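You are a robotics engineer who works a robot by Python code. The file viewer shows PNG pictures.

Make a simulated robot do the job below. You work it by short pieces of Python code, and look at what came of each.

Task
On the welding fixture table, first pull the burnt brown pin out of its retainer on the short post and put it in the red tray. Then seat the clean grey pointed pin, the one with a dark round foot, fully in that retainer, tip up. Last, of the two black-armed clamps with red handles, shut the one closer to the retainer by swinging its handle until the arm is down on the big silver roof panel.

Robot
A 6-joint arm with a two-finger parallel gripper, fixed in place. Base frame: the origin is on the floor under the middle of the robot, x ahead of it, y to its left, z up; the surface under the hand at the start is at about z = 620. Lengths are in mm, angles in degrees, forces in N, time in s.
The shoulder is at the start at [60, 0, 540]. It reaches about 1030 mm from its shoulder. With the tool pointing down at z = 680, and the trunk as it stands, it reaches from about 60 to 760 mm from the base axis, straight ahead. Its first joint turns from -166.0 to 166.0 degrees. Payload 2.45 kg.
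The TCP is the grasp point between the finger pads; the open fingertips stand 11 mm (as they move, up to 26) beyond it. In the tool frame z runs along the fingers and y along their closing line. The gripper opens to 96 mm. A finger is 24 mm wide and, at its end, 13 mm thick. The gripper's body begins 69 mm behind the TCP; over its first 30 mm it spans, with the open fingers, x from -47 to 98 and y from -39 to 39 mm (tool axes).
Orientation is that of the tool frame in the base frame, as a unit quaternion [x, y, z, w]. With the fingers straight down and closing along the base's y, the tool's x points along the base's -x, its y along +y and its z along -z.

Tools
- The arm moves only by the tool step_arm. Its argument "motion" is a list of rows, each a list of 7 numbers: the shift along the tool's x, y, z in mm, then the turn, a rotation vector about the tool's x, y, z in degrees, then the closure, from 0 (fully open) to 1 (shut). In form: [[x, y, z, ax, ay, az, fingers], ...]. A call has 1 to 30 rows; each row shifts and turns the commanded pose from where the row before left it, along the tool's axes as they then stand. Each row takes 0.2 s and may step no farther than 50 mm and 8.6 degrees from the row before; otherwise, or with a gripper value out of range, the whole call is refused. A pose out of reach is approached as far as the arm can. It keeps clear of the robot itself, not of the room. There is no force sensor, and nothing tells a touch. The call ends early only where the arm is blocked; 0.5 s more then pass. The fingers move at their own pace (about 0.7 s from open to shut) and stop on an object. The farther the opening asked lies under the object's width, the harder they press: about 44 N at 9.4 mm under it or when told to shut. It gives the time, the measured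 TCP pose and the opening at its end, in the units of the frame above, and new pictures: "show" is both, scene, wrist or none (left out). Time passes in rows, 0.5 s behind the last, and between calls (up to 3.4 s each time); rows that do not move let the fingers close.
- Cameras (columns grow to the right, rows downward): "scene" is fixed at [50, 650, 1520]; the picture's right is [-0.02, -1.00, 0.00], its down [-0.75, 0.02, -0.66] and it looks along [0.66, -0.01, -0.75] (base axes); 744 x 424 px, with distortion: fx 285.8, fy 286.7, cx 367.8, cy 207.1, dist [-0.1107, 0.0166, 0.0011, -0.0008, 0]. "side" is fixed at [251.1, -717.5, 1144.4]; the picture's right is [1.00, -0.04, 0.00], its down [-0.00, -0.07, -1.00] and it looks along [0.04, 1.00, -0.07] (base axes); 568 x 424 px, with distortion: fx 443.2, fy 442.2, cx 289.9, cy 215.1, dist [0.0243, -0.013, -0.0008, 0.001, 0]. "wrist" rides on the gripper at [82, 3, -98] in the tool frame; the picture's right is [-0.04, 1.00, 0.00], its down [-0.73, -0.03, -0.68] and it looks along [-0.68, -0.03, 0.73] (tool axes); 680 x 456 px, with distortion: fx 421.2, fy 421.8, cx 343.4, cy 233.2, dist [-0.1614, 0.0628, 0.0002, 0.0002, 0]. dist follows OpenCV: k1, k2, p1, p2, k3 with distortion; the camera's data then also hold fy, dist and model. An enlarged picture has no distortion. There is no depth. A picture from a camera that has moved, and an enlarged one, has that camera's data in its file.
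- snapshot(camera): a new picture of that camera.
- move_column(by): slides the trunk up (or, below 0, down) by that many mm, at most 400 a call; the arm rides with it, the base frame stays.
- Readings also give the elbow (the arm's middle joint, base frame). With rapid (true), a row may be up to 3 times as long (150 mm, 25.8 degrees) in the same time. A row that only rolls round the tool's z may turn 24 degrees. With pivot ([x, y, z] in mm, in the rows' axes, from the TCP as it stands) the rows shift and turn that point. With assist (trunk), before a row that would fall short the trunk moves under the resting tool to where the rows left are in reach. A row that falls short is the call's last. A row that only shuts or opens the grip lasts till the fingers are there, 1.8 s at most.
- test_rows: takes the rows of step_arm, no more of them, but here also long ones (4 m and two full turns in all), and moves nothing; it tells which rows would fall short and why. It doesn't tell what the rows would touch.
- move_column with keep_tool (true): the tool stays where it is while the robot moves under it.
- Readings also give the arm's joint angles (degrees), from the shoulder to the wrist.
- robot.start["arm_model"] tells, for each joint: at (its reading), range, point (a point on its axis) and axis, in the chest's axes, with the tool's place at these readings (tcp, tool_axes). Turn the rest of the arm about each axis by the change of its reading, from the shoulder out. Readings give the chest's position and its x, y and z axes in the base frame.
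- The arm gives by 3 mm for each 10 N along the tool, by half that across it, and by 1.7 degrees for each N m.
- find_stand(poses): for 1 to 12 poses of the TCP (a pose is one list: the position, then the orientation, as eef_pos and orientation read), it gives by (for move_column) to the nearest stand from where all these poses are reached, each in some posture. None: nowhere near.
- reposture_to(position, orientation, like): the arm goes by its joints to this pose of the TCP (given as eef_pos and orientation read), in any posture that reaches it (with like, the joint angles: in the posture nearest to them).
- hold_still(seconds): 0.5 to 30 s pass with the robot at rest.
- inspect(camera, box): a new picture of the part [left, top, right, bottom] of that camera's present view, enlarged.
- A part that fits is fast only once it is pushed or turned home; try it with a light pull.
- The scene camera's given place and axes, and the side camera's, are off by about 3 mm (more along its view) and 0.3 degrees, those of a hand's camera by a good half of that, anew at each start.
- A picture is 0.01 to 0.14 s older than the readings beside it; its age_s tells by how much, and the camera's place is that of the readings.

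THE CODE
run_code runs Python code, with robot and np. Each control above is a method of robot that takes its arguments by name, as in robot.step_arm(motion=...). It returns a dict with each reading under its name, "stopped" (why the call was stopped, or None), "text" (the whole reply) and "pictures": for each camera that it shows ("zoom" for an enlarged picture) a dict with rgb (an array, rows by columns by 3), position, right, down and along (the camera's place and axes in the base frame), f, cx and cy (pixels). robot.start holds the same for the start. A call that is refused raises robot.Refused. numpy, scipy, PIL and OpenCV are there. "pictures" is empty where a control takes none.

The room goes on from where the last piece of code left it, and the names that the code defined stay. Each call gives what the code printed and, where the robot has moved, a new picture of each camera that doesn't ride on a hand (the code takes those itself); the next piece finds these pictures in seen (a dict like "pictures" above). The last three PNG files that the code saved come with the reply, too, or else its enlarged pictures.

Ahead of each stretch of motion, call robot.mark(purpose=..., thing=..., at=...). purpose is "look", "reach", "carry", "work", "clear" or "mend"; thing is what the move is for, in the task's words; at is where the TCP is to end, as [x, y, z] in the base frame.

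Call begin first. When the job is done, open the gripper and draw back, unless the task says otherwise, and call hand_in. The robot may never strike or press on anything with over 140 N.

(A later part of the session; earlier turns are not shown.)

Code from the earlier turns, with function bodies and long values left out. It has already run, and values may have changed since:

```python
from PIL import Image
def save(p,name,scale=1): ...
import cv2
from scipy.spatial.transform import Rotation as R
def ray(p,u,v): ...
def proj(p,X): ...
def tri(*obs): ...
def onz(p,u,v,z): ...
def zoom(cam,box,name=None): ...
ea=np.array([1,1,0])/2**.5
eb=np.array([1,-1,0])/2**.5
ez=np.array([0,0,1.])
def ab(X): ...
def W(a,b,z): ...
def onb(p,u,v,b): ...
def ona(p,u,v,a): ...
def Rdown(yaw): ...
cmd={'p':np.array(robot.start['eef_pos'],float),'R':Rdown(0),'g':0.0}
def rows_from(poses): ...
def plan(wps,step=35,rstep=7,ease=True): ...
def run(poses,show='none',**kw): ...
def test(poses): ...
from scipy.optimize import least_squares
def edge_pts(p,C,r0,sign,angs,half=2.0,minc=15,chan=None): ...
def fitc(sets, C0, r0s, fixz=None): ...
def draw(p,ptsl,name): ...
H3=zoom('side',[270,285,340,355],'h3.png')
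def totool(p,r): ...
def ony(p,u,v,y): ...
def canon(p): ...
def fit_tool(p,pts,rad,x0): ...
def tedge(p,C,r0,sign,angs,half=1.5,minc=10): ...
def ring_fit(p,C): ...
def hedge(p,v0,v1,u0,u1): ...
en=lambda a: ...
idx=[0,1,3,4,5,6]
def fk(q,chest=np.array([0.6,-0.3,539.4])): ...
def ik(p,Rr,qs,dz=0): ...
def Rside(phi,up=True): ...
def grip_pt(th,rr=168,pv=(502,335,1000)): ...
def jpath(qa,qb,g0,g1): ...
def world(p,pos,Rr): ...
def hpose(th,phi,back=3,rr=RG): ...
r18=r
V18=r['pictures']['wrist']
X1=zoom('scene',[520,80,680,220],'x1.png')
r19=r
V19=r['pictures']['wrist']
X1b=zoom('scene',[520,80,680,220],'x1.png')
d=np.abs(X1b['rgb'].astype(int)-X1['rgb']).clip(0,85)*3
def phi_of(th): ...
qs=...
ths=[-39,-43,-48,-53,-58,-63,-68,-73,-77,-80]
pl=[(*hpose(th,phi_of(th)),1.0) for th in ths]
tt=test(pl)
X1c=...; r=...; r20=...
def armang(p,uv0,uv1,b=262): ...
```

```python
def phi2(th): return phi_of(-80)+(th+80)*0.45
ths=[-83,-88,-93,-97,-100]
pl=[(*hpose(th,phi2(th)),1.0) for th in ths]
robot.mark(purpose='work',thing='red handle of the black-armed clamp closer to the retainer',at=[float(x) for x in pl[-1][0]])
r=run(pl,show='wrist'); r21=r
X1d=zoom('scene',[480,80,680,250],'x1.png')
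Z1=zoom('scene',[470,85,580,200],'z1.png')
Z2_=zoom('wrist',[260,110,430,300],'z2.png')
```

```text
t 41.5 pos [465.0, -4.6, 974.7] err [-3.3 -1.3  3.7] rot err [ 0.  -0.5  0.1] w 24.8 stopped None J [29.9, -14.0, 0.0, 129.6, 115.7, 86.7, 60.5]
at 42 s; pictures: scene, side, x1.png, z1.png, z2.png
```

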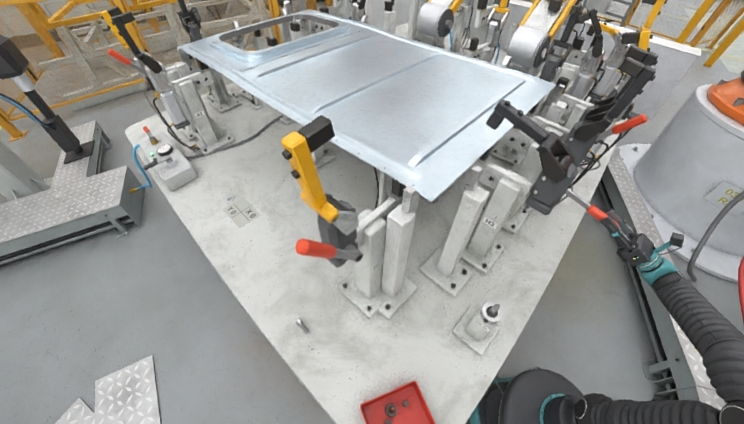

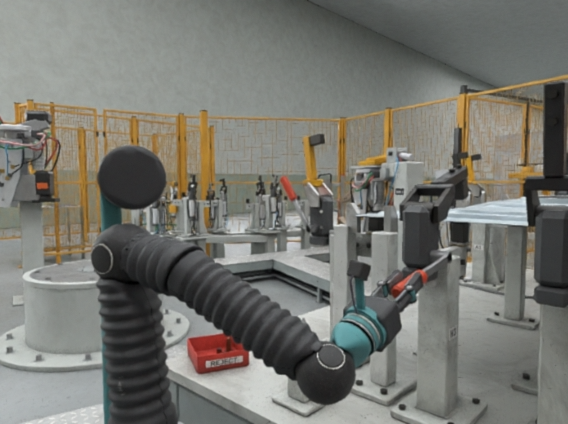

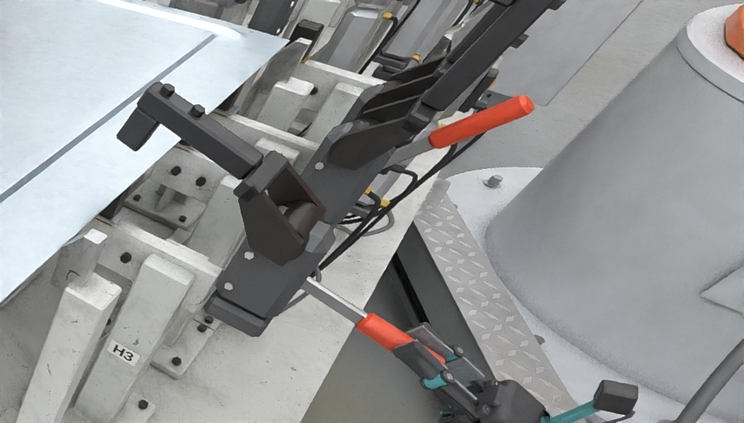

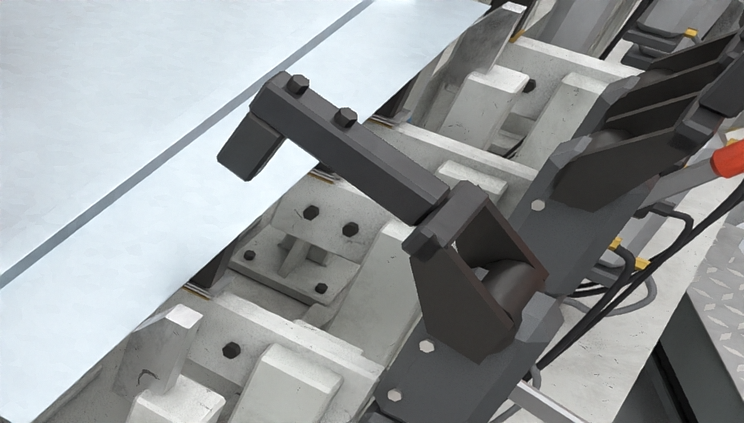

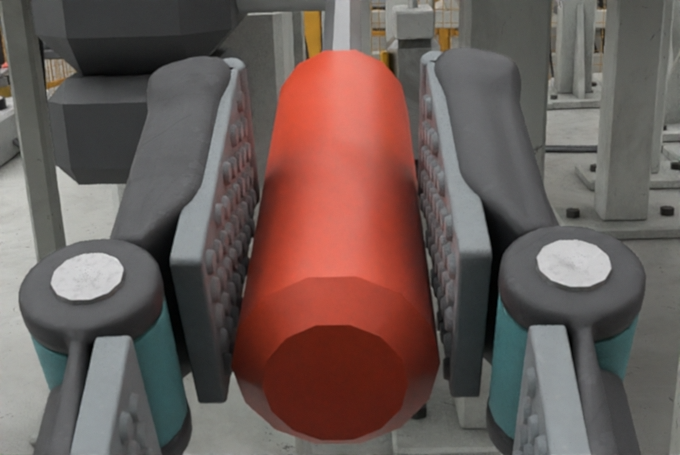

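```python
print('now',armang(Z1,(414,226),(250,108)), armang(X1d,(239,180),(138,105)))
def cap_tool(p,uv,wpx,dia=25.6):
    q=canon(p); o,d=ray(q,*uv); dist=dia*p['f']/wpx/(d@q['along']); return o+d*dist
print('cap now',cap_tool(Z2_,(336,358),208),'at start',cap_tool(V18,(512/1.5,294/1.5),138/1.5))
for rr_ in (r18,r19,r20,r21): print(ab(rr_['eef_pos']))
qs=np.array(r21['joint angles'])[idx]
for th in (-110,-120,-130,-140,-150):
    p,Rr=hpose(th,phi2(th)); qs,e=ik(p,Rr,qs,70); print(th,round(phi2(th)),qs,round(e),'wrist',ab(p+Rr.apply([0,0,-222])))
Z3=zoom('side',[400,160,490,250],'z3.png')
```

```text
now (array([ 574. ,  262. , 1121.5]), array([ 709.,  262., 1157.]), np.float64(14.724283022653369)) (array([ 575.4,  262. , 1119.9]), array([ 708.2,  262. , 1157. ]), np.float64(15.602066784903181))
cap now [ -6.3  -0.2 -13.4] at start [10.4 -0.1 -4.9]
[ 399.5  332.9 1145.4]
[ 395.8  333.  1142.9]
[ 327.2  333.6 1034. ]
[325.6 332.1 974.7]
-110 -26 [ 27.  -10.5 134.2 121.   90.5  52.3] 0 wrist [136.6 333.5 845.7]
-120 -30 [ 23.3  -5.7 137.2 126.2  95.4  44.4] 0 wrist [157.5 333.5 803. ]
-130 -35 [ 18.9  -0.1 138.8 131.2 100.9  37.2] 0 wrist [184.2 333.5 763.5]
-140 -39 [ 14.1   6.1 138.7 136.  106.6  31.1] 0 wrist [216.  333.5 728.2]
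-150 -44 [  9.1  12.3 137.  140.7 112.1  26.6] 0 wrist [252.2 333.5 697.7]
at 42 s; pictures: z3.png
```

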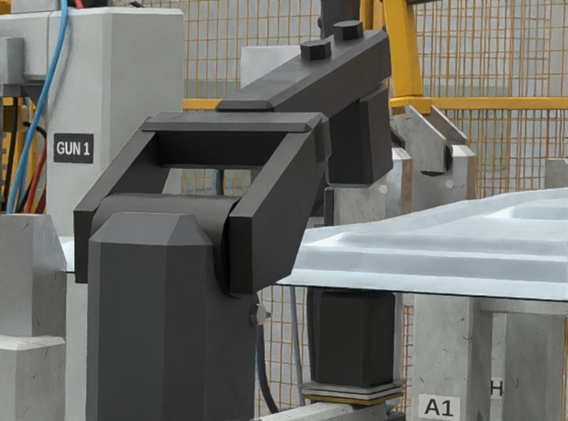

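```python
def fit_handle(p,capuv,capw,baseuv,basew):
    q=canon(p)
    return ony(q,*capuv,0),cap_tool(p,capuv,capw,25.6)
Z4=zoom('scene',[560,170,680,290],'z4.png')
print(Z4['f'])
def red_mask(p):
    a=p['rgb'].astype(int); return (a[...,0]>a[...,1]+45)&(a[...,0]>a[...,2]+45)
from scipy.spatial import ConvexHull
def handle_fit(p,x0):
    q=canon(p); m=red_mask(p).astype(np.uint8); m=cv2.morphologyEx(m,cv2.MORPH_OPEN,np.ones((5,5),np.uint8))
    n,lab,st,_=cv2.connectedComponentsWithStats(m); k=1+np.argmax(st[1:,4]); vv,uu=np.nonzero(lab==k); P=np.c_[uu,vv]
    dirs=np.array([[np.cos(t),np.sin(t)] for t in np.radians(np.arange(0,360,6))]); sup=(P@dirs.T).max(0)
    tt=np.radians(np.arange(0,360,10))
    def model(x):
        c=np.array([x[0],x[1],x[2]]); h=np.array([np.sin(x[3]),0,-np.cos(x[3])]); n1=np.array([np.cos(x[3]),0,np.sin(x[3])]); n2=np.array([0,1.,0]); pts=[]
        for s,rad in ((0,8.5),(-4,12.7),(-83,12.7)):
            pts+= [proj(q,c+h*s+rad*(n1*np.cos(t)+n2*np.sin(t))) for t in tt]
        return np.array(pts)
    s=least_squares(lambda x:(model(x)@dirs.T).max(0)-sup,x0,loss='soft_l1',f_scale=2)
    x=s.x; print('tip',x[:3],'rel angle',round(np.degrees(x[3]),1),'x at z=3:',round(x[0]-np.tan(x[3])*(3-x[2]),1),'res',round(float(np.median(abs(s.fun))),1))
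    return x
xh=handle_fit(Z2_,[0,0,-20,0.2])
Rm=R.from_quat(r21['orientation']); tipw=ab(np.array(r21['eef_pos'])+Rm.apply(xh[:3])); print(tipw,np.degrees(np.arctan2(tipw[0]-501,tipw[2]-1002)),np.hypot(tipw[0]-501,tipw[2]-1002))
```

```text
867.8
tip [-27.7  -0.7  -1.2] rel angle 0.7 x at z=3: -27.8 res 2.3
[334.6 331.5 948.5] -107.83417458252448 174.84257085290812
at 42 s; pictures: z4.png
```

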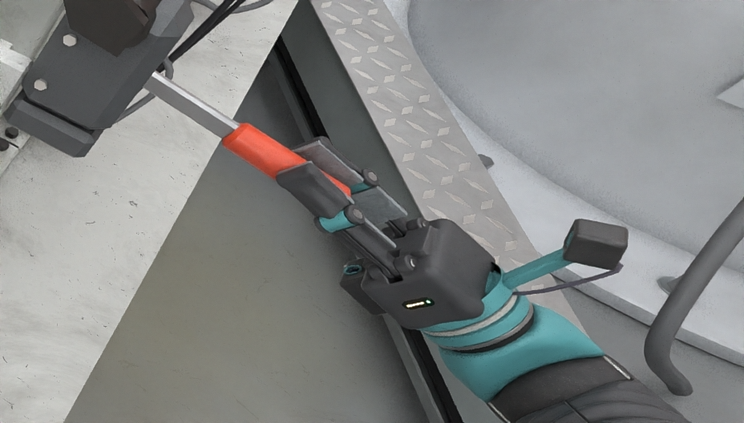

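```python
def red_mask(p):
    a=p['rgb'].astype(float); return (a[...,0]>1.75*a[...,1])&(a[...,0]>1.75*a[...,2])&(a[...,0]>45)
Image.fromarray((red_mask(Z2_)*255).astype(np.uint8)).save('d.png')
xh=handle_fit(Z2_,[0,0,-20,0.2])
print('scene: grip base, tip',ab(onb(Z4,234,136,333)),ab(onb(Z4,347,196,333)), ab(onb(Z4,152,80,333)))
print('TCP proj',proj(Z4,r21['eef_pos']))
```

```text
tip [ -6.3  -0.2 -16.5] rel angle 10.3 x at z=3: -9.9 res 1.6
scene: grip base, tip [386.6 333.  973.5] [302.4 333.  968.3] [459.1 333.  988.7]
TCP proj [318.8 175.7]
at 42 s; pictures: d.png
```

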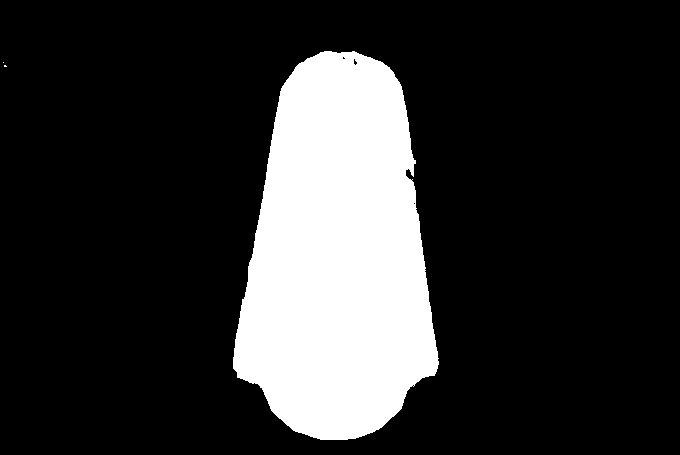

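```python
PVW=W(502,333.5,1001)
pc,Rc=cmd['p'].copy(),cmd['R']
def follow(d,slip=0.0):
    Q=R.from_rotvec(eb*np.radians(d))   # sign checked below
    p=PVW+Q.apply(pc-PVW); Rr=Q*Rc
    if slip:
        S=R.from_rotvec(-eb*np.radians(slip)); c=p+Rr.apply([-8,0,0]); p=c+S.apply(p-c); Rr=S*Rr
    return p,Rr
for dz in (70,0,-50):
  for sl in (0,0.25):
    qs=np.array(r21['joint angles'])[idx]
    for d in (20,30,40,45):
        p,Rr=follow(d,sl*d); qs,e=ik(p,Rr,qs,dz); print(dz,sl,d,ab(p),qs,round(e),'wrist',ab(p+Rr.apply([0,0,-222])))
```

```text
70 0 20 [349.5 333.5 913.6] [ 19.2  -0.6 138.6 135.2 105.6  38.8] 0 wrist [182.4 333.5 767.5]
70 0 30 [367.  333.5 888.5] [ 12.6   6.9 138.8 143.4 115.   32.2] 8 wrist [227.8 333.5 715.6]
70 0 40 [388.6 333.5 866.7] [  6.7   9.6 138.1 151.5 115.   30.6] 41 wrist [281.5 333.5 672.3]
70 0 45 [400.7 333.5 857.4] [  3.7  11.  137.1 155.6 115.   30.3] 57 wrist [311.  333.5 654.3]
70 0.25 20 [350.  333.5 914.1] [ 21.1  -3.  138.1 131.3 100.8  41.1] 0 wrist [170.8 333.5 783.1]
70 0.25 30 [367.7 333.5 889.2] [ 15.4   4.6 138.9 138.  110.   33.4] 0 wrist [207.1 333.5 736. ]
70 0.25 40 [389.4 333.5 867.9] [  9.8  10.2 138.  144.2 115.   29.1] 12 wrist [250.1 333.5 695. ]
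70 0.25 45 [401.5 333.5 858.7] [  7.2  11.7 137.2 147.3 115.   28.2] 24 wrist [273.9 333.5 677.1]
0 0 20 [349.5 333.5 913.6] [ 19.2  -7.4 132.8 137.   96.5  47.7] 0 wrist [182.4 333.5 767.5]
0 0 30 [367.  333.5 888.5] [ 12.4   0.2 134.1 146.3 107.6  39.2] 0 wrist [227.8 333.5 715.6]
0 0 40 [388.6 333.5 866.7] [  5.7   6.6 132.9 154.9 115.   34.6] 11 wrist [281.5 333.5 672.3]
0 0 45 [400.7 333.5 857.4] [  2.7   8.  132.1 159.  115.   33.7] 27 wrist [311.  333.5 654.3]
0 0.25 20 [350.  333.5 914.1] [ 21.1  -9.3 131.9 132.4  92.4  50.4] 0 wrist [170.8 333.5 783.1]
0 0.25 30 [367.7 333.5 889.2] [ 15.4  -3.1 134.  140.2 100.4  42. ] 0 wrist [207.1 333.5 736. ]
0 0.25 40 [389.4 333.5 867.9] [  9.4   3.9 133.7 147.3 109.2  35.5] 0 wrist [250.1 333.5 695. ]
0 0.25 45 [401.5 333.5 858.7] [  6.4   7.6 132.6 150.7 113.5  33.1] 0 wrist [273.9 333.5 677.1]
-50 0 20 [349.5 333.5 913.6] [ 19.2 -10.7 127.6 137.3  90.3  53.4] 0 wrist [182.4 333.5 767.5]
-50 0 30 [367.  333.5 888.5] [ 12.4  -4.2 129.9 147.5 100.4  44.1] 0 wrist [227.8 333.5 715.6]
-50 0 40 [388.6 333.5 866.7] [  5.5   3.6 128.9 156.4 111.4  37.7] 0 wrist [281.5 333.5 672.3]
-50 0 45 [400.7 333.5 857.4] [  2.3   6.8 127.5 160.6 115.   35.9] 5 wrist [311.  333.5 654.3]
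-50 0.25 20 [350.  333.5 914.1] [ 21.1 -12.2 126.5 132.3  86.8  56.6] 0 wrist [170.8 333.5 783.1]
-50 0.25 30 [367.7 333.5 889.2] [ 15.4  -7.2 129.4 140.9  93.8  47.5] 0 wrist [207.1 333.5 736. ]
-50 0.25 40 [389.4 333.5 867.9] [  9.4  -0.9 129.9 148.6 102.   40.2] 0 wrist [250.1 333.5 695. ]
-50 0.25 45 [401.5 333.5 858.7] [  6.4   2.5 129.3 152.1 106.1  37.4] 0 wrist [273.9 333.5 677.1]
at 42 s; pictures: none, as the robot has not moved
```

```python
pl=[(*follow(d,0.28*d),1.0) for d in (3,8,13,18,22)]
tt=test(pl)
if 'every row is in reach' in tt['text']:
    robot.mark(purpose='work',thing='red handle of the black-armed clamp closer to the retainer',at=[float(x) for x in pl[-1][0]])
    r=run(pl,show='wrist'); r22=r
    Z1=zoom('scene',[470,85,580,200],'z1.png')
    Z2_=zoom('wrist',[260,90,430,310],'z2.png')
    Z3=zoom('side',[400,160,490,250],'z3.png')
    xh=handle_fit(Z2_,[-6,0,-17,0.1])
```

```text
every row is in reach
t 42.9 pos [482.9, 12.0, 908.7] err [-2.7 -2.  -0.2] rot err [ 0.2 -0.4 -0.2] w 24.8 stopped None J [20.5, -1.9, 0.0, 138.6, 132.2, 102.4, 39.4]
tip [-24.9  -0.3  -9.1] rel angle -4.2 x at z=3: -24.0 res 1.3
at 43 s; pictures: scene, side, z1.png, z2.png, z3.png
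```

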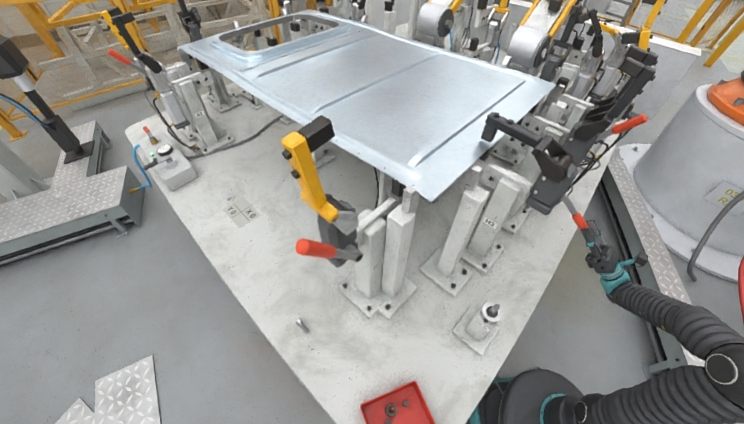

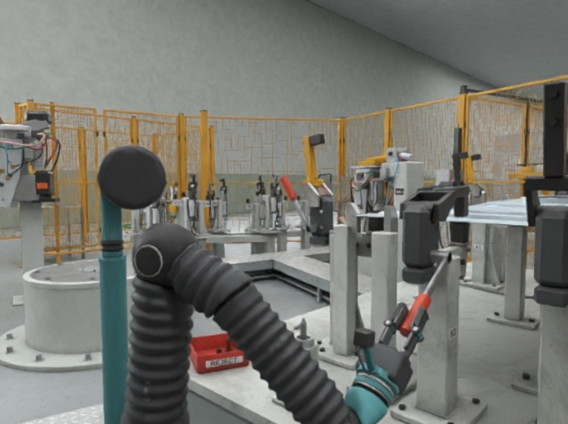

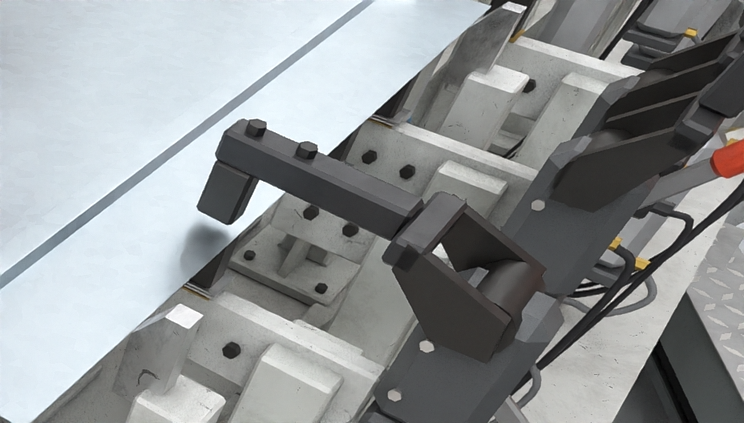

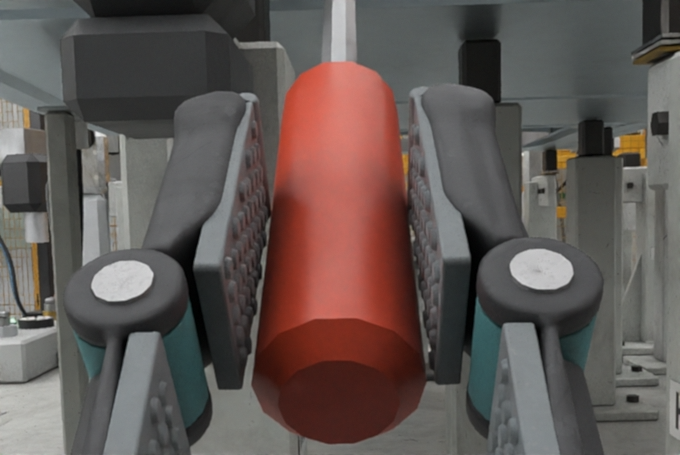

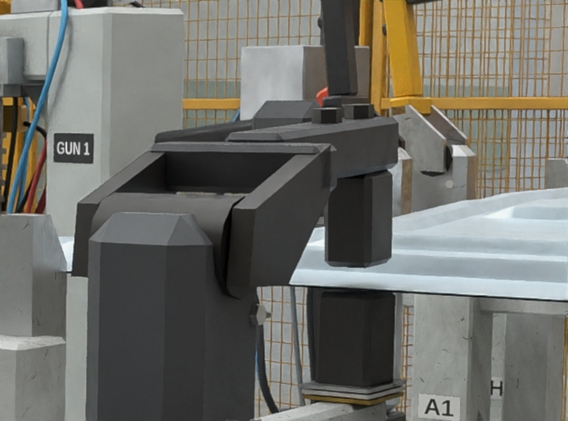

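```python
print('arm',armang(Z1,(391,240),(216,159)))
print('cap',cap_tool(Z2_,(338.5,380),173),cap_tool(Z2_,(338.5,380),173,24.8))
def red_mask(p):
    a=p['rgb'].astype(float); return (a[...,0]>1.5*a[...,1])&(a[...,0]>1.5*a[...,2])&(a[...,0]>40)
Image.fromarray((red_mask(Z2_)*255).astype(np.uint8)).save('d.png')
xh=handle_fit(Z2_,[-6,0,-17,0.1])
Z4=zoom('scene',[550,185,650,290],'z4.png')
Z5=zoom('side',[360,245,470,390],'z5.png')
```

```text
arm (array([ 582.5,  262. , 1105.3]), array([ 719.6,  262. , 1110.4]), np.float64(2.1077256994488773))
cap [-12.5  -0.1 -13.3] [ -9.5  -0.  -16. ]
tip [-17.2   0.  -14.7] rel angle -0.8 x at z=3: -17.0 res 0.6
at 43 s; pictures: d.png, z4.png, z5.png
```

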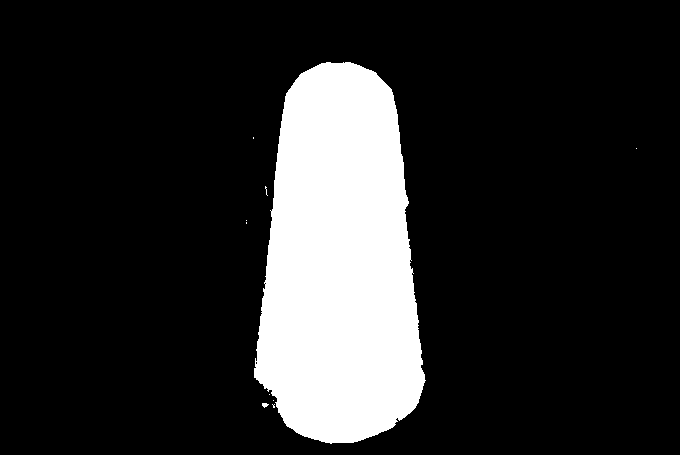

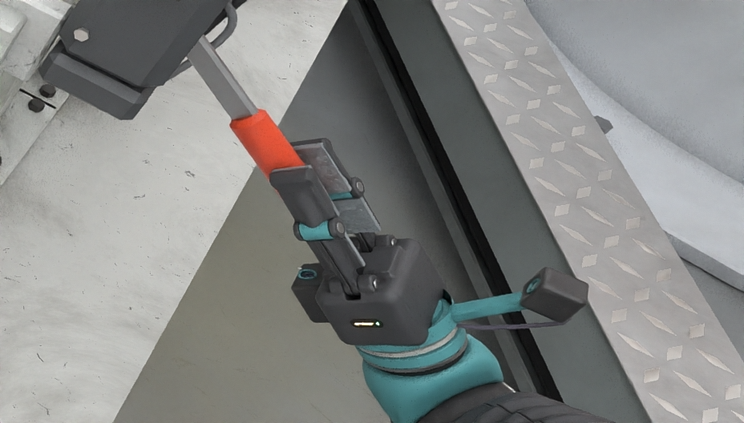

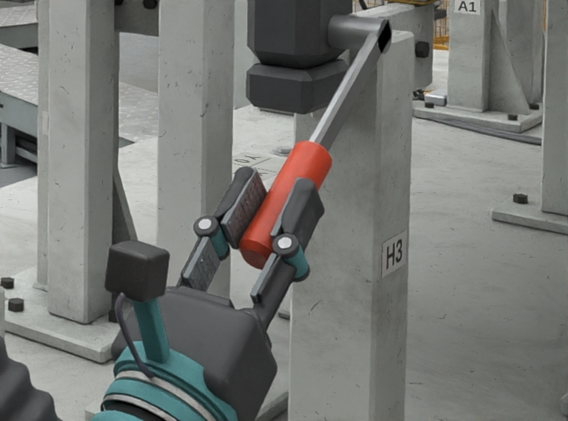

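```python
pc,Rc=cmd['p'].copy(),cmd['R']
def follow(d,slip=0.0,c0=(-12,0,0)):
    Q=R.from_rotvec(eb*np.radians(d)); p=PVW+Q.apply(pc-PVW); Rr=Q*Rc
    if slip:
        S=R.from_rotvec(-eb*np.radians(slip)); c=p+Rr.apply(c0); p=c+S.apply(p-c); Rr=S*Rr
    return p,Rr
qs=np.array(r22['joint angles'])[idx]
for d in (14,20,24):
    p,Rr=follow(d,0.45*d,(-12,0,-8)); qs,e=ik(p,Rr,qs,70); print(d,ab(p),qs,round(e),'wrist',ab(p+Rr.apply([0,0,-222])))
pl=[(*follow(d,0.45*d,(-12,0,-8)),1.0) for d in (2.5,6,9.5,12,14)]
tt=test(pl)
if 'every row is in reach' in tt['text']:
    robot.mark(purpose='work',thing='red handle of the black-armed clamp closer to the retainer',at=[float(x) for x in pl[-1][0]])
    r=run(pl,show='wrist'); r23=r
    Z2_=zoom('wrist',[260,90,430,310],'z2.png')
    Z3b=zoom('side',[400,160,490,250],'z3.png')
    Z5=zoom('side',[360,245,470,390],'z5.png')
    print('cap',cap_tool(Z2_,(338.5,380),173))
```

```text
14 [381.5 333.5 876.1] [ 13.    7.6 138.5 139.5 111.9  30.6] 0 wrist [223.7 333.5 719.9]
20 [395.9 333.5 864.3] [  9.9  11.2 137.5 142.5 115.   28.1] 3 wrist [247.4 333.5 699.4]
24 [406.1 333.5 857.4] [  8.   12.5 136.9 144.5 115.   27.2] 10 wrist [264.  333.5 686.8]
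every row is in reach
t 44.4 pos [502.0, 31.6, 876.4] err [-3.6 -2.4  0.3] rot err [ 0.3 -0.4 -0.2] w 24.5 stopped None J [13.5, 7.6, 0.0, 138.8, 139.3, 112.7, 30.6]
cap [-12.5  -0.1 -13.3]
at 44 s; pictures: scene, side, z2.png, z3.png, z5.png
```

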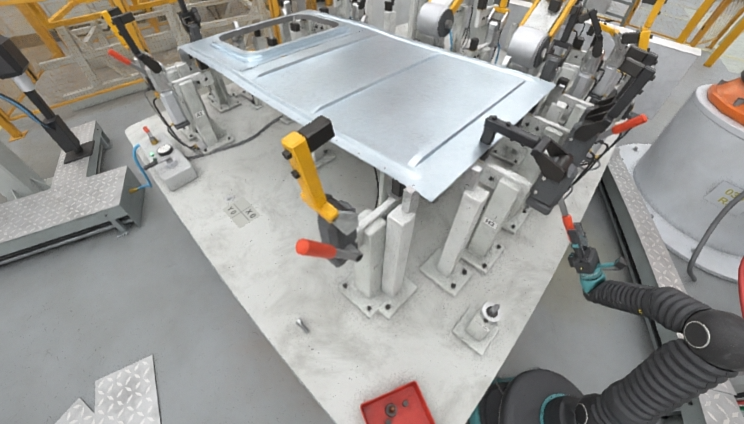

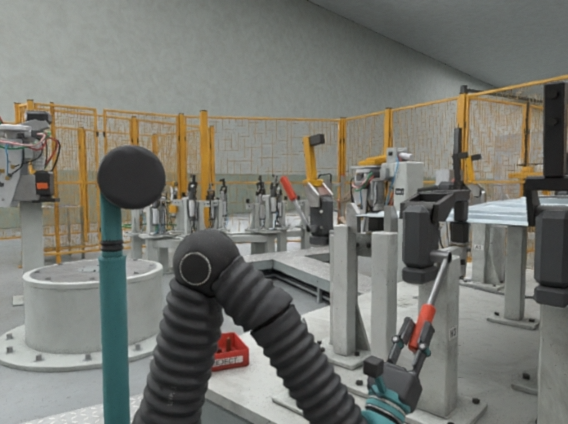

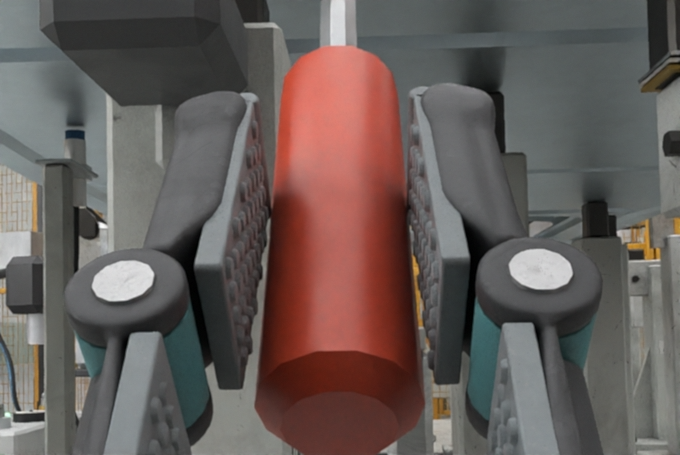

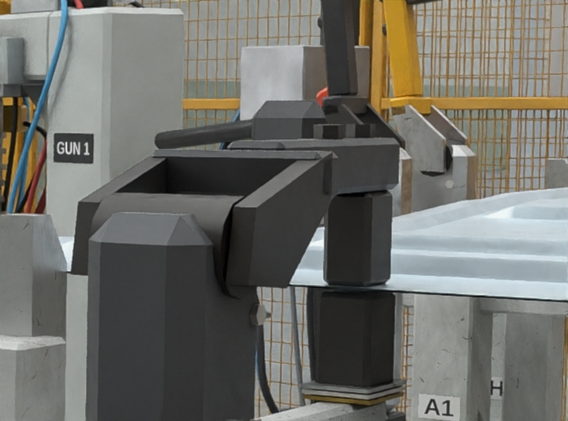

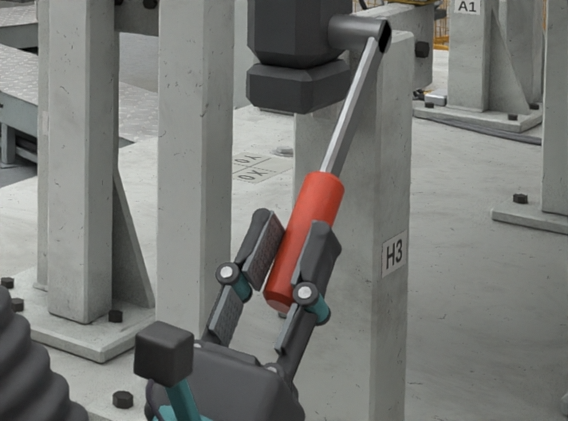

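```python
def handle_angle(p):
    a=p['rgb'].astype(float); m=((a[...,0]>1.6*a[...,1])&(a[...,0]>1.6*a[...,2])&(a[...,0]>70)).astype(np.uint8)
    m=cv2.morphologyEx(m,cv2.MORPH_OPEN,np.ones((3,3),np.uint8)); n,lab,st,_=cv2.connectedComponentsWithStats(m); k=1+np.argmax(st[1:,4]); vv,uu=np.nonzero(lab==k)
    s=vv<vv.min()+35; X=ab(onb(p,uu[s].mean(),vv[s].mean(),333.5)); return X,(np.degrees(np.arctan2(X[0]-501,X[2]-1002))+360)%360-360
print('before',handle_angle(Z5))
pc,Rc=cmd['p'].copy(),cmd['R']
pl=[(*follow(d,0.75*d,(-12,0,12)),1.0) for d in (1.5,3.5,5,6)]
print(ik(*pl[-1][:2],np.array(r23['joint angles'])[idx],70))
tt=test(pl)
if 'every row is in reach' in tt['text']:
    robot.mark(purpose='work',thing='red handle of the black-armed clamp closer to the retainer',at=[float(x) for x in pl[-1][0]])
    r=run(pl,show='wrist'); r24=r
    Z2_=zoom('wrist',[260,90,430,310],'z2.png')
    Z3c=zoom('side',[400,160,490,250],'z3.png')
    Z5c=zoom('side',[360,245,470,390],'z5.png')
    print('after',handle_angle(Z5c))
```

```text
before (array([418.8, 333.5, 915.2]), np.float64(-136.5372279714966))
(array([ 10.5,  10.6, 137.6, 141.3, 114.1,  28.3]), 1.3006068078822828e-10)
every row is in reach
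t 45.6 pos [511.9, 41.0, 864.6] err [-3.4 -2.6 -0.9] rot err [ 0.3 -0.1 -0.4] w 24.5 stopped None J [10.8, 10.6, 0.0, 138.1, 141.4, 114.6, 28.1]
after (array([430.7, 333.5, 905.2]), np.float64(-144.0288596958204))
at 46 s; pictures: scene, side, z2.png, z3.png, z5.png
```

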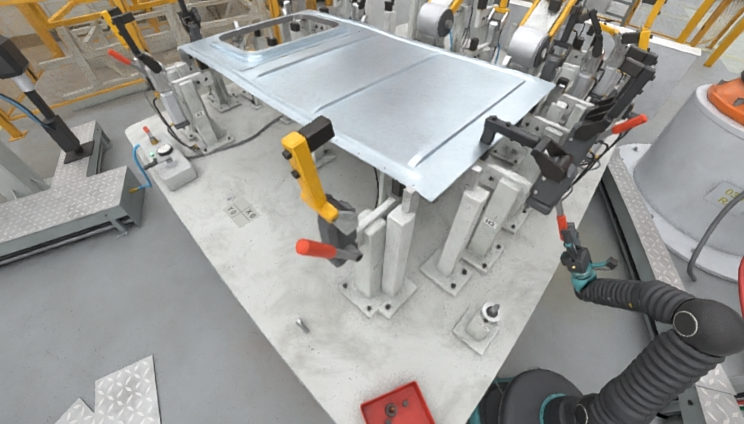

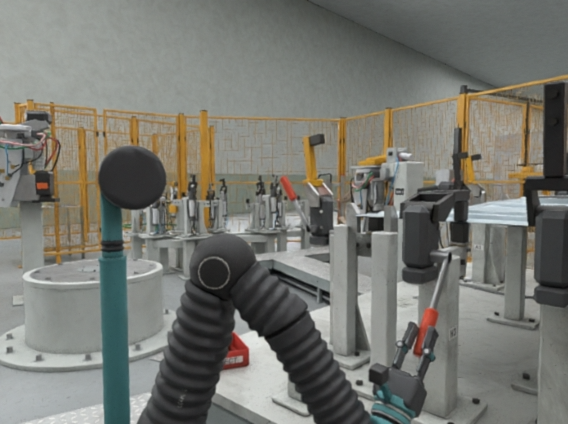

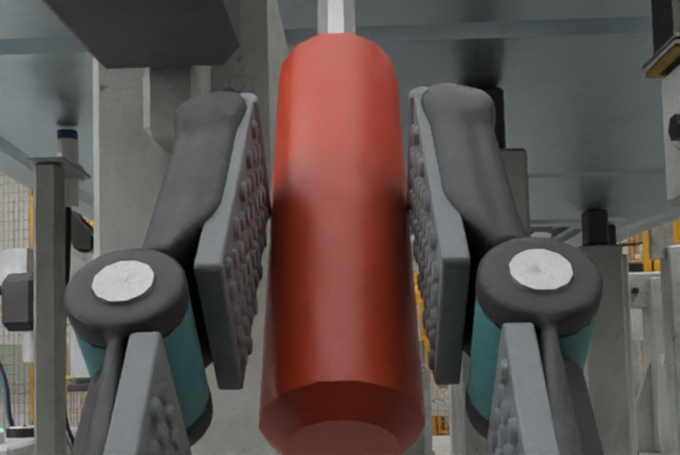

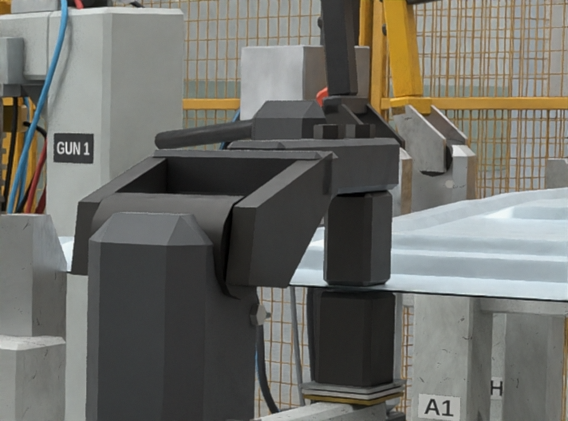

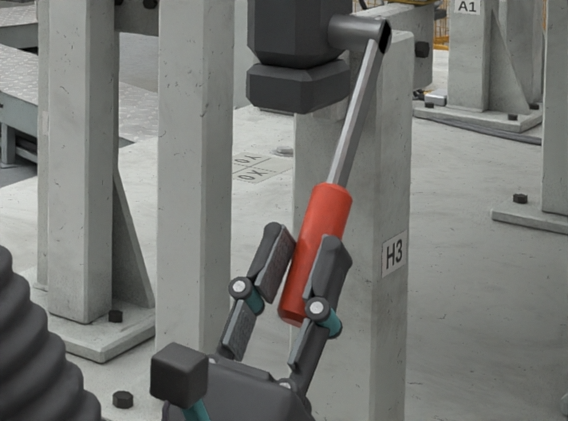

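```python
def vedge(p,u0,u1,v0,v1):
    im=p['rgb'].astype(float).mean(2)[:,u0:u1].mean(1); g=abs(np.gradient(im))[v0:v1]; i=int(np.argmax(g)); lo,hi=max(i-2,0),min(i+3,len(g))
    return round(v0+(g[lo:hi]*np.arange(lo,hi)).sum()/g[lo:hi].sum(),2)
for p in (Z3,Z3b,Z3c): print(p['rgb'].astype(float).mean(2)[278:298,350:370].mean(1).round())
print([vedge(p,350,370,278,287) for p in (Z3b,Z3c)])
Z6=zoom('side',[440,205,485,235],'z6.png')
Z7=zoom('scene',[470,110,520,160],'z7.png')
print(Z6['f'],Z7['f'])
pc,Rc=cmd['p'].copy(),cmd['R']
for d in (3,6,10):
    p,Rr=follow(d,1.1*d,(-12,0,12)); print(d,ab(p),ik(p,Rr,np.array(r24['joint angles'])[idx],70),ab(p+Rr.apply([0,0,-222])))
```

```text
[209. 205. 201. 195. 186. 172. 159. 144. 135. 118.  65.  25.  23.  18.
  16.  15.  17.  20.  21.  23.]
[39. 39. 39. 40. 38. 35. 31. 25. 33. 54. 46. 36. 29. 19. 16. 15. 16. 18.
 20. 22.]
[39. 39. 39. 40. 37. 34. 32. 24. 32. 54. 47. 38. 32. 20. 16. 16. 17. 19.
 20. 22.]
[np.float64(285.48), np.float64(285.49)]
5657.0 2244.2
3 [402.4 333.5 861.1] (array([  9.7,  11.5, 137.2, 141.6, 113.9,  27.6]), 2.409033541427633e-13) [247.9 333.5 701.6]
6 [409.8 333.5 857. ] (array([  8.8,  12.3, 136.8, 141.9, 113.6,  26.9]), 3.470847149140454e-13) [254.5 333.5 698.4]
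10 [420.  333.5 852.2] (array([  7.7,  13.4, 136. , 142.4, 113.1,  26.1]), 1.6800374489734788e-13) [263.6 333.5 694.7]
at 46 s; pictures: z6.png, z7.png
```

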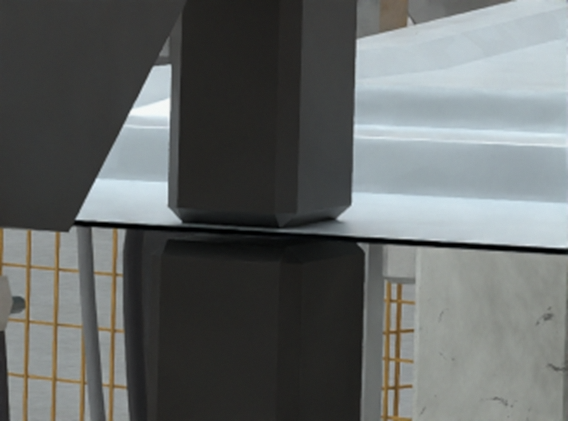

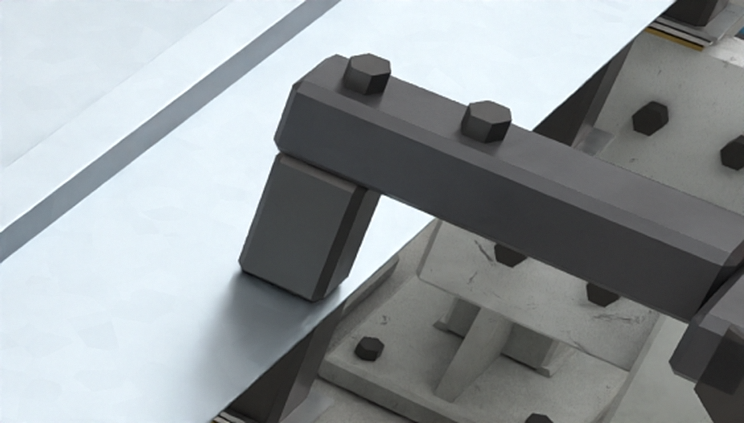

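```python
pl=[(*follow(d,1.1*d,(-12,0,12)),1.0) for d in (1.5,3)]
robot.mark(purpose='work',thing='red handle of the black-armed clamp closer to the retainer',at=[float(x) for x in pl[-1][0]])
r=run(pl,show='wrist'); r25=r
Z2_=zoom('wrist',[260,90,430,310],'z2.png')
Z3d=zoom('side',[400,160,490,250],'z3.png')
Z5d=zoom('side',[360,245,470,390],'z5.png')
print('after',handle_angle(Z5d),vedge(Z3d,350,370,278,287), ab(r24['eef_pos']),ab(r25['eef_pos']),ab(cmd['p']))
```

```text
t 46.5 pos [512.1, 41.0, 864.4] err [-8.2 -7.7  3.3] rot err [ 0.6 -0.7 -0.1] w 24.5 stopped None J [10.5, 11.2, 0.0, 137.8, 141.4, 115.2, 27.9]
after (array([430.8, 333.5, 905.1]), np.float64(-144.0609404392918)) 285.45 [391.  333.  864.6] [391.1 333.1 864.4] [402.4 333.5 861.1]
at 46 s; pictures: scene, side, z2.png, z3.png, z5.png
```

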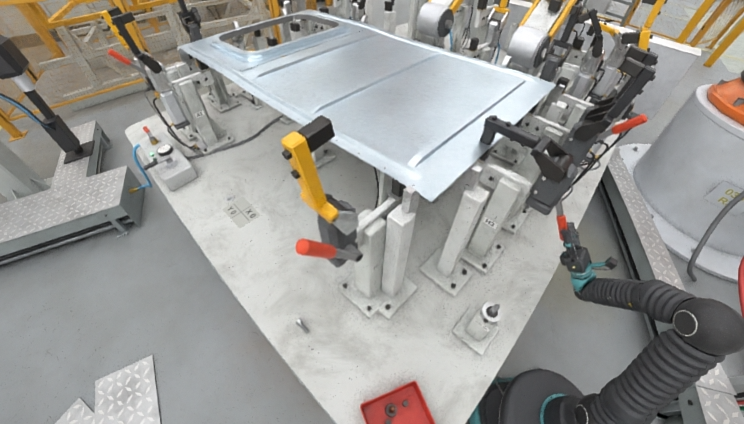

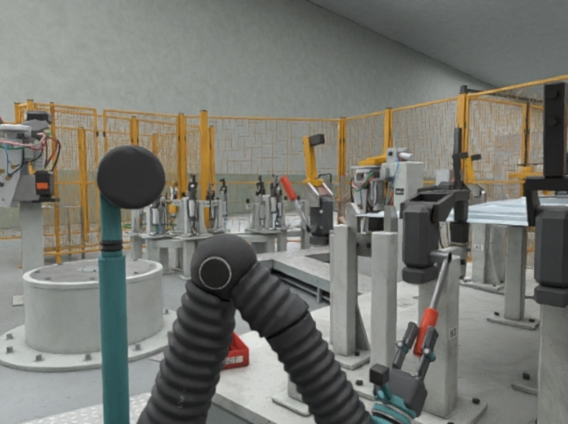

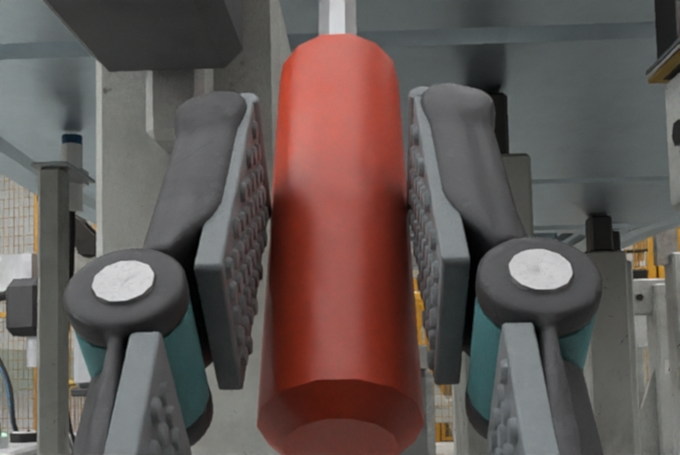

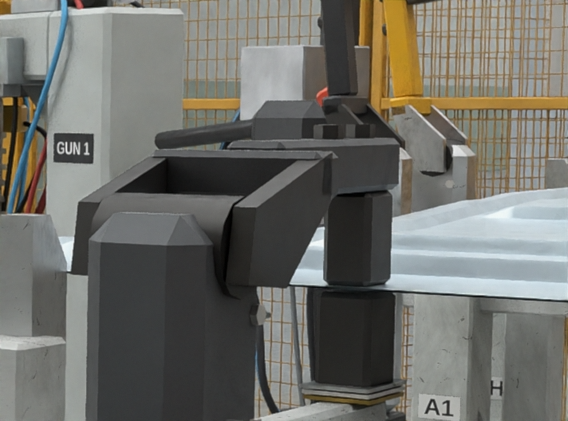

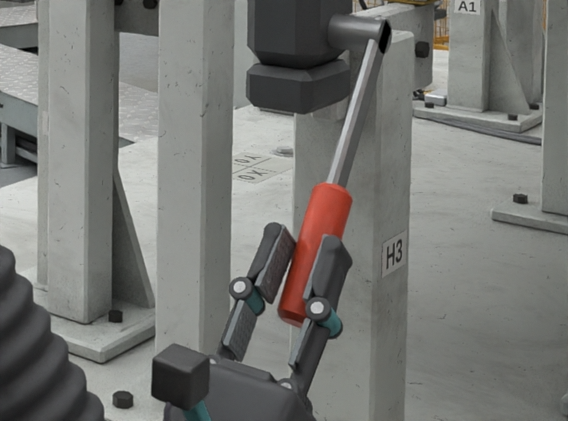

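```python
p1,R1=follow(0.7,0.8,(-12,0,12))
Pend=W(290,333.5,895); Rend=Rside(-32)
pl=[(p1,R1,1.0),(p1,R1,0.45)]
save_cmd=dict(cmd); cmd['p'],cmd['R'],cmd['g']=p1,R1,0.45
pl+=plan([(p1-ea*35+ez*10,Rside(-42),0.3),(Pend,Rend,0.0)],step=28)
cmd.update(save_cmd)
for q in pl: print(ab(q[0]),round(q[2],2))
tt=test(pl)
if 'every row is in reach' in tt['text']:
    robot.mark(purpose='clear',thing='red handle of the black-armed clamp closer to the retainer',at=[float(x) for x in Pend])
    r=run(pl,show='wrist'); r26=r
    Z3e=zoom('side',[400,160,490,250],'z3.png')
    Z5e=zoom('side',[360,245,470,390],'z5.png')
    print('after',handle_angle(Z5e),vedge(Z3e,350,370,278,287))
    Zf=zoom('scene',[340,260,560,424],'zf.png')
```

```text
[396.8 333.5 864.4] 1.0
[396.8 333.5 864.4] 0.45
[383.5 333.5 868.2] 0.39
[356.8 333.5 875.9] 0.28
[330.1 333.5 883.5] 0.17
[303.4 333.5 891.2] 0.06
[290.  333.5 895. ] 0.0
every row is in reach
t 48.7 pos [440.8, -31.1, 894.0] err [-0.1 -0.3 -1. ] rot err [-0.2 -0.1  0.1] w 96.2 stopped None J [33.3, -5.0, 0.0, 141.4, 120.4, 105.4, 44.4]
after (array([430.8, 333.5, 905.2]), np.float64(-144.04970058585945)) 285.46
at 49 s; pictures: scene, side, z3.png, z5.png, zf.png
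```

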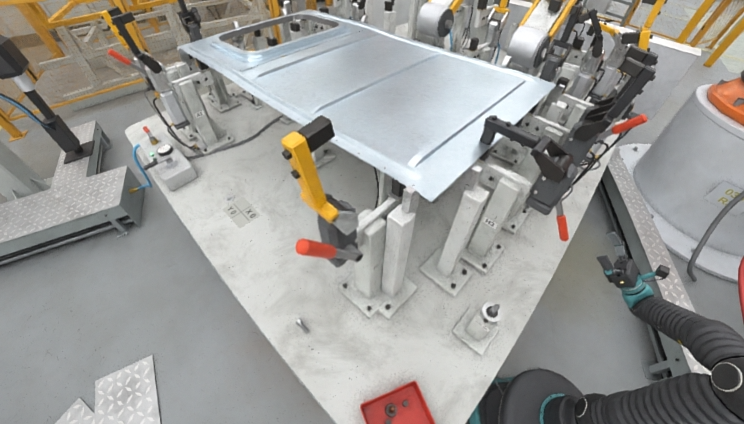

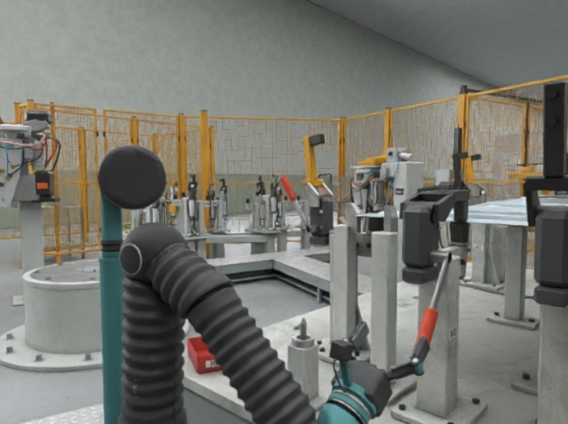

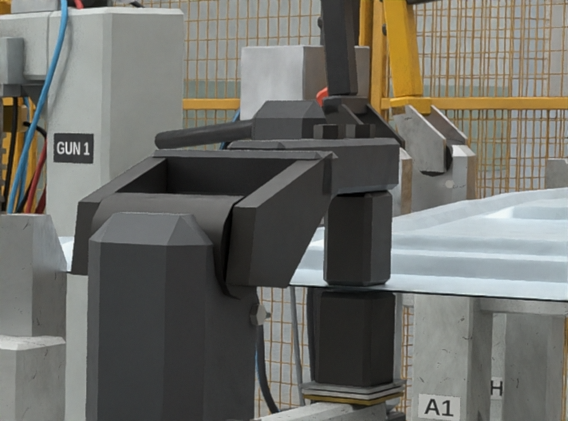

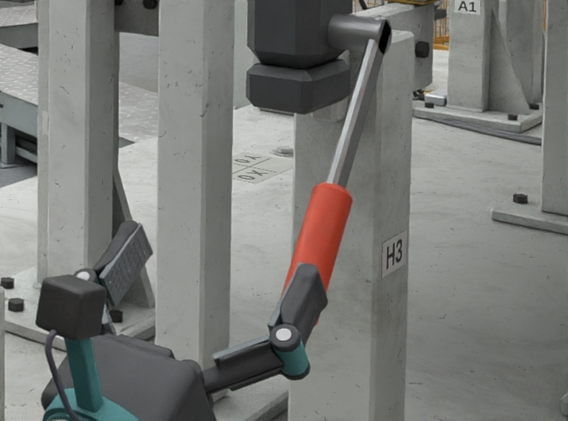

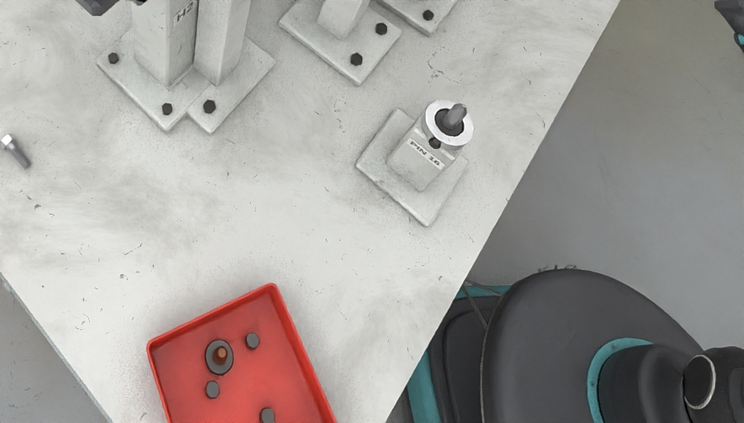

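```python
U2b=zoom('side',[270,285,340,355],'u2.png')
ims=[en(p['rgb'][290:340,220:325]) for p in (U2b,H3)]
Image.fromarray(np.vstack(ims)).resize((840,800),Image.BICUBIC).save('h3b.png')
Zg=zoom('scene',[440,50,700,300],'zg.png')
```

```text
at 49 s; pictures: u2.png, h3b.png, zg.png
```

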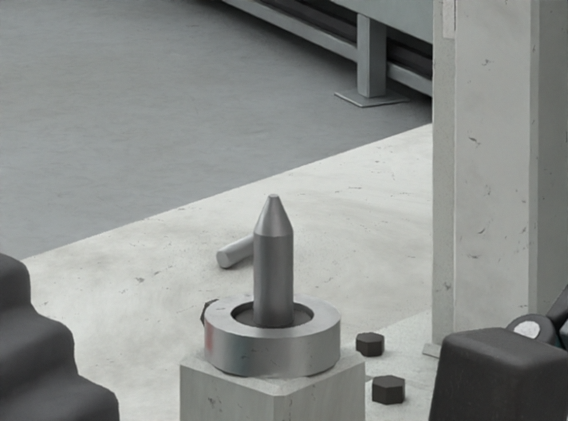

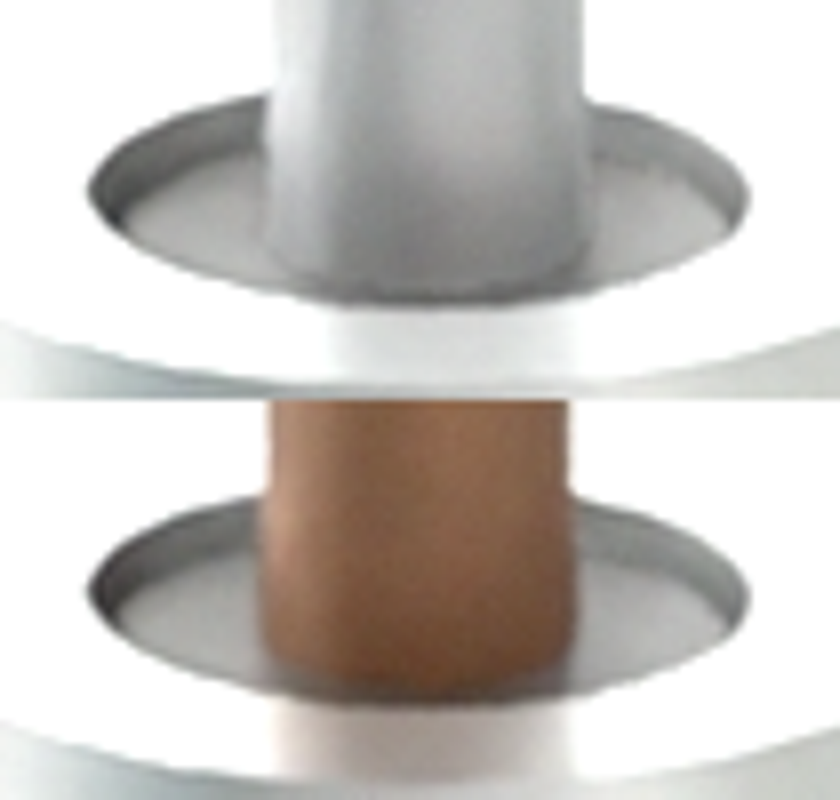

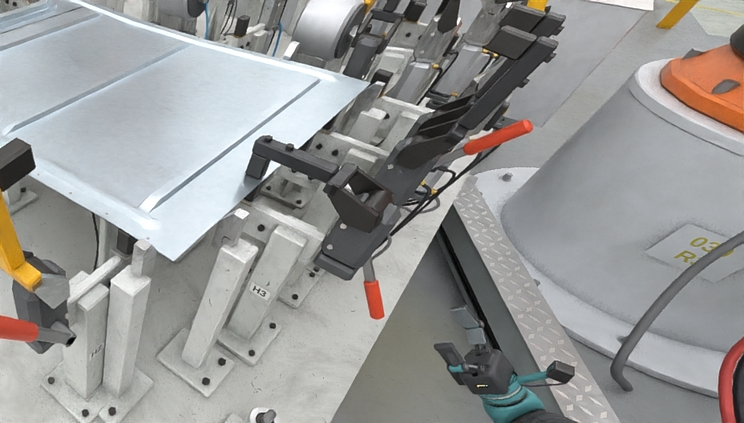

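Request:
hand_in()

```text
Handed in.
```

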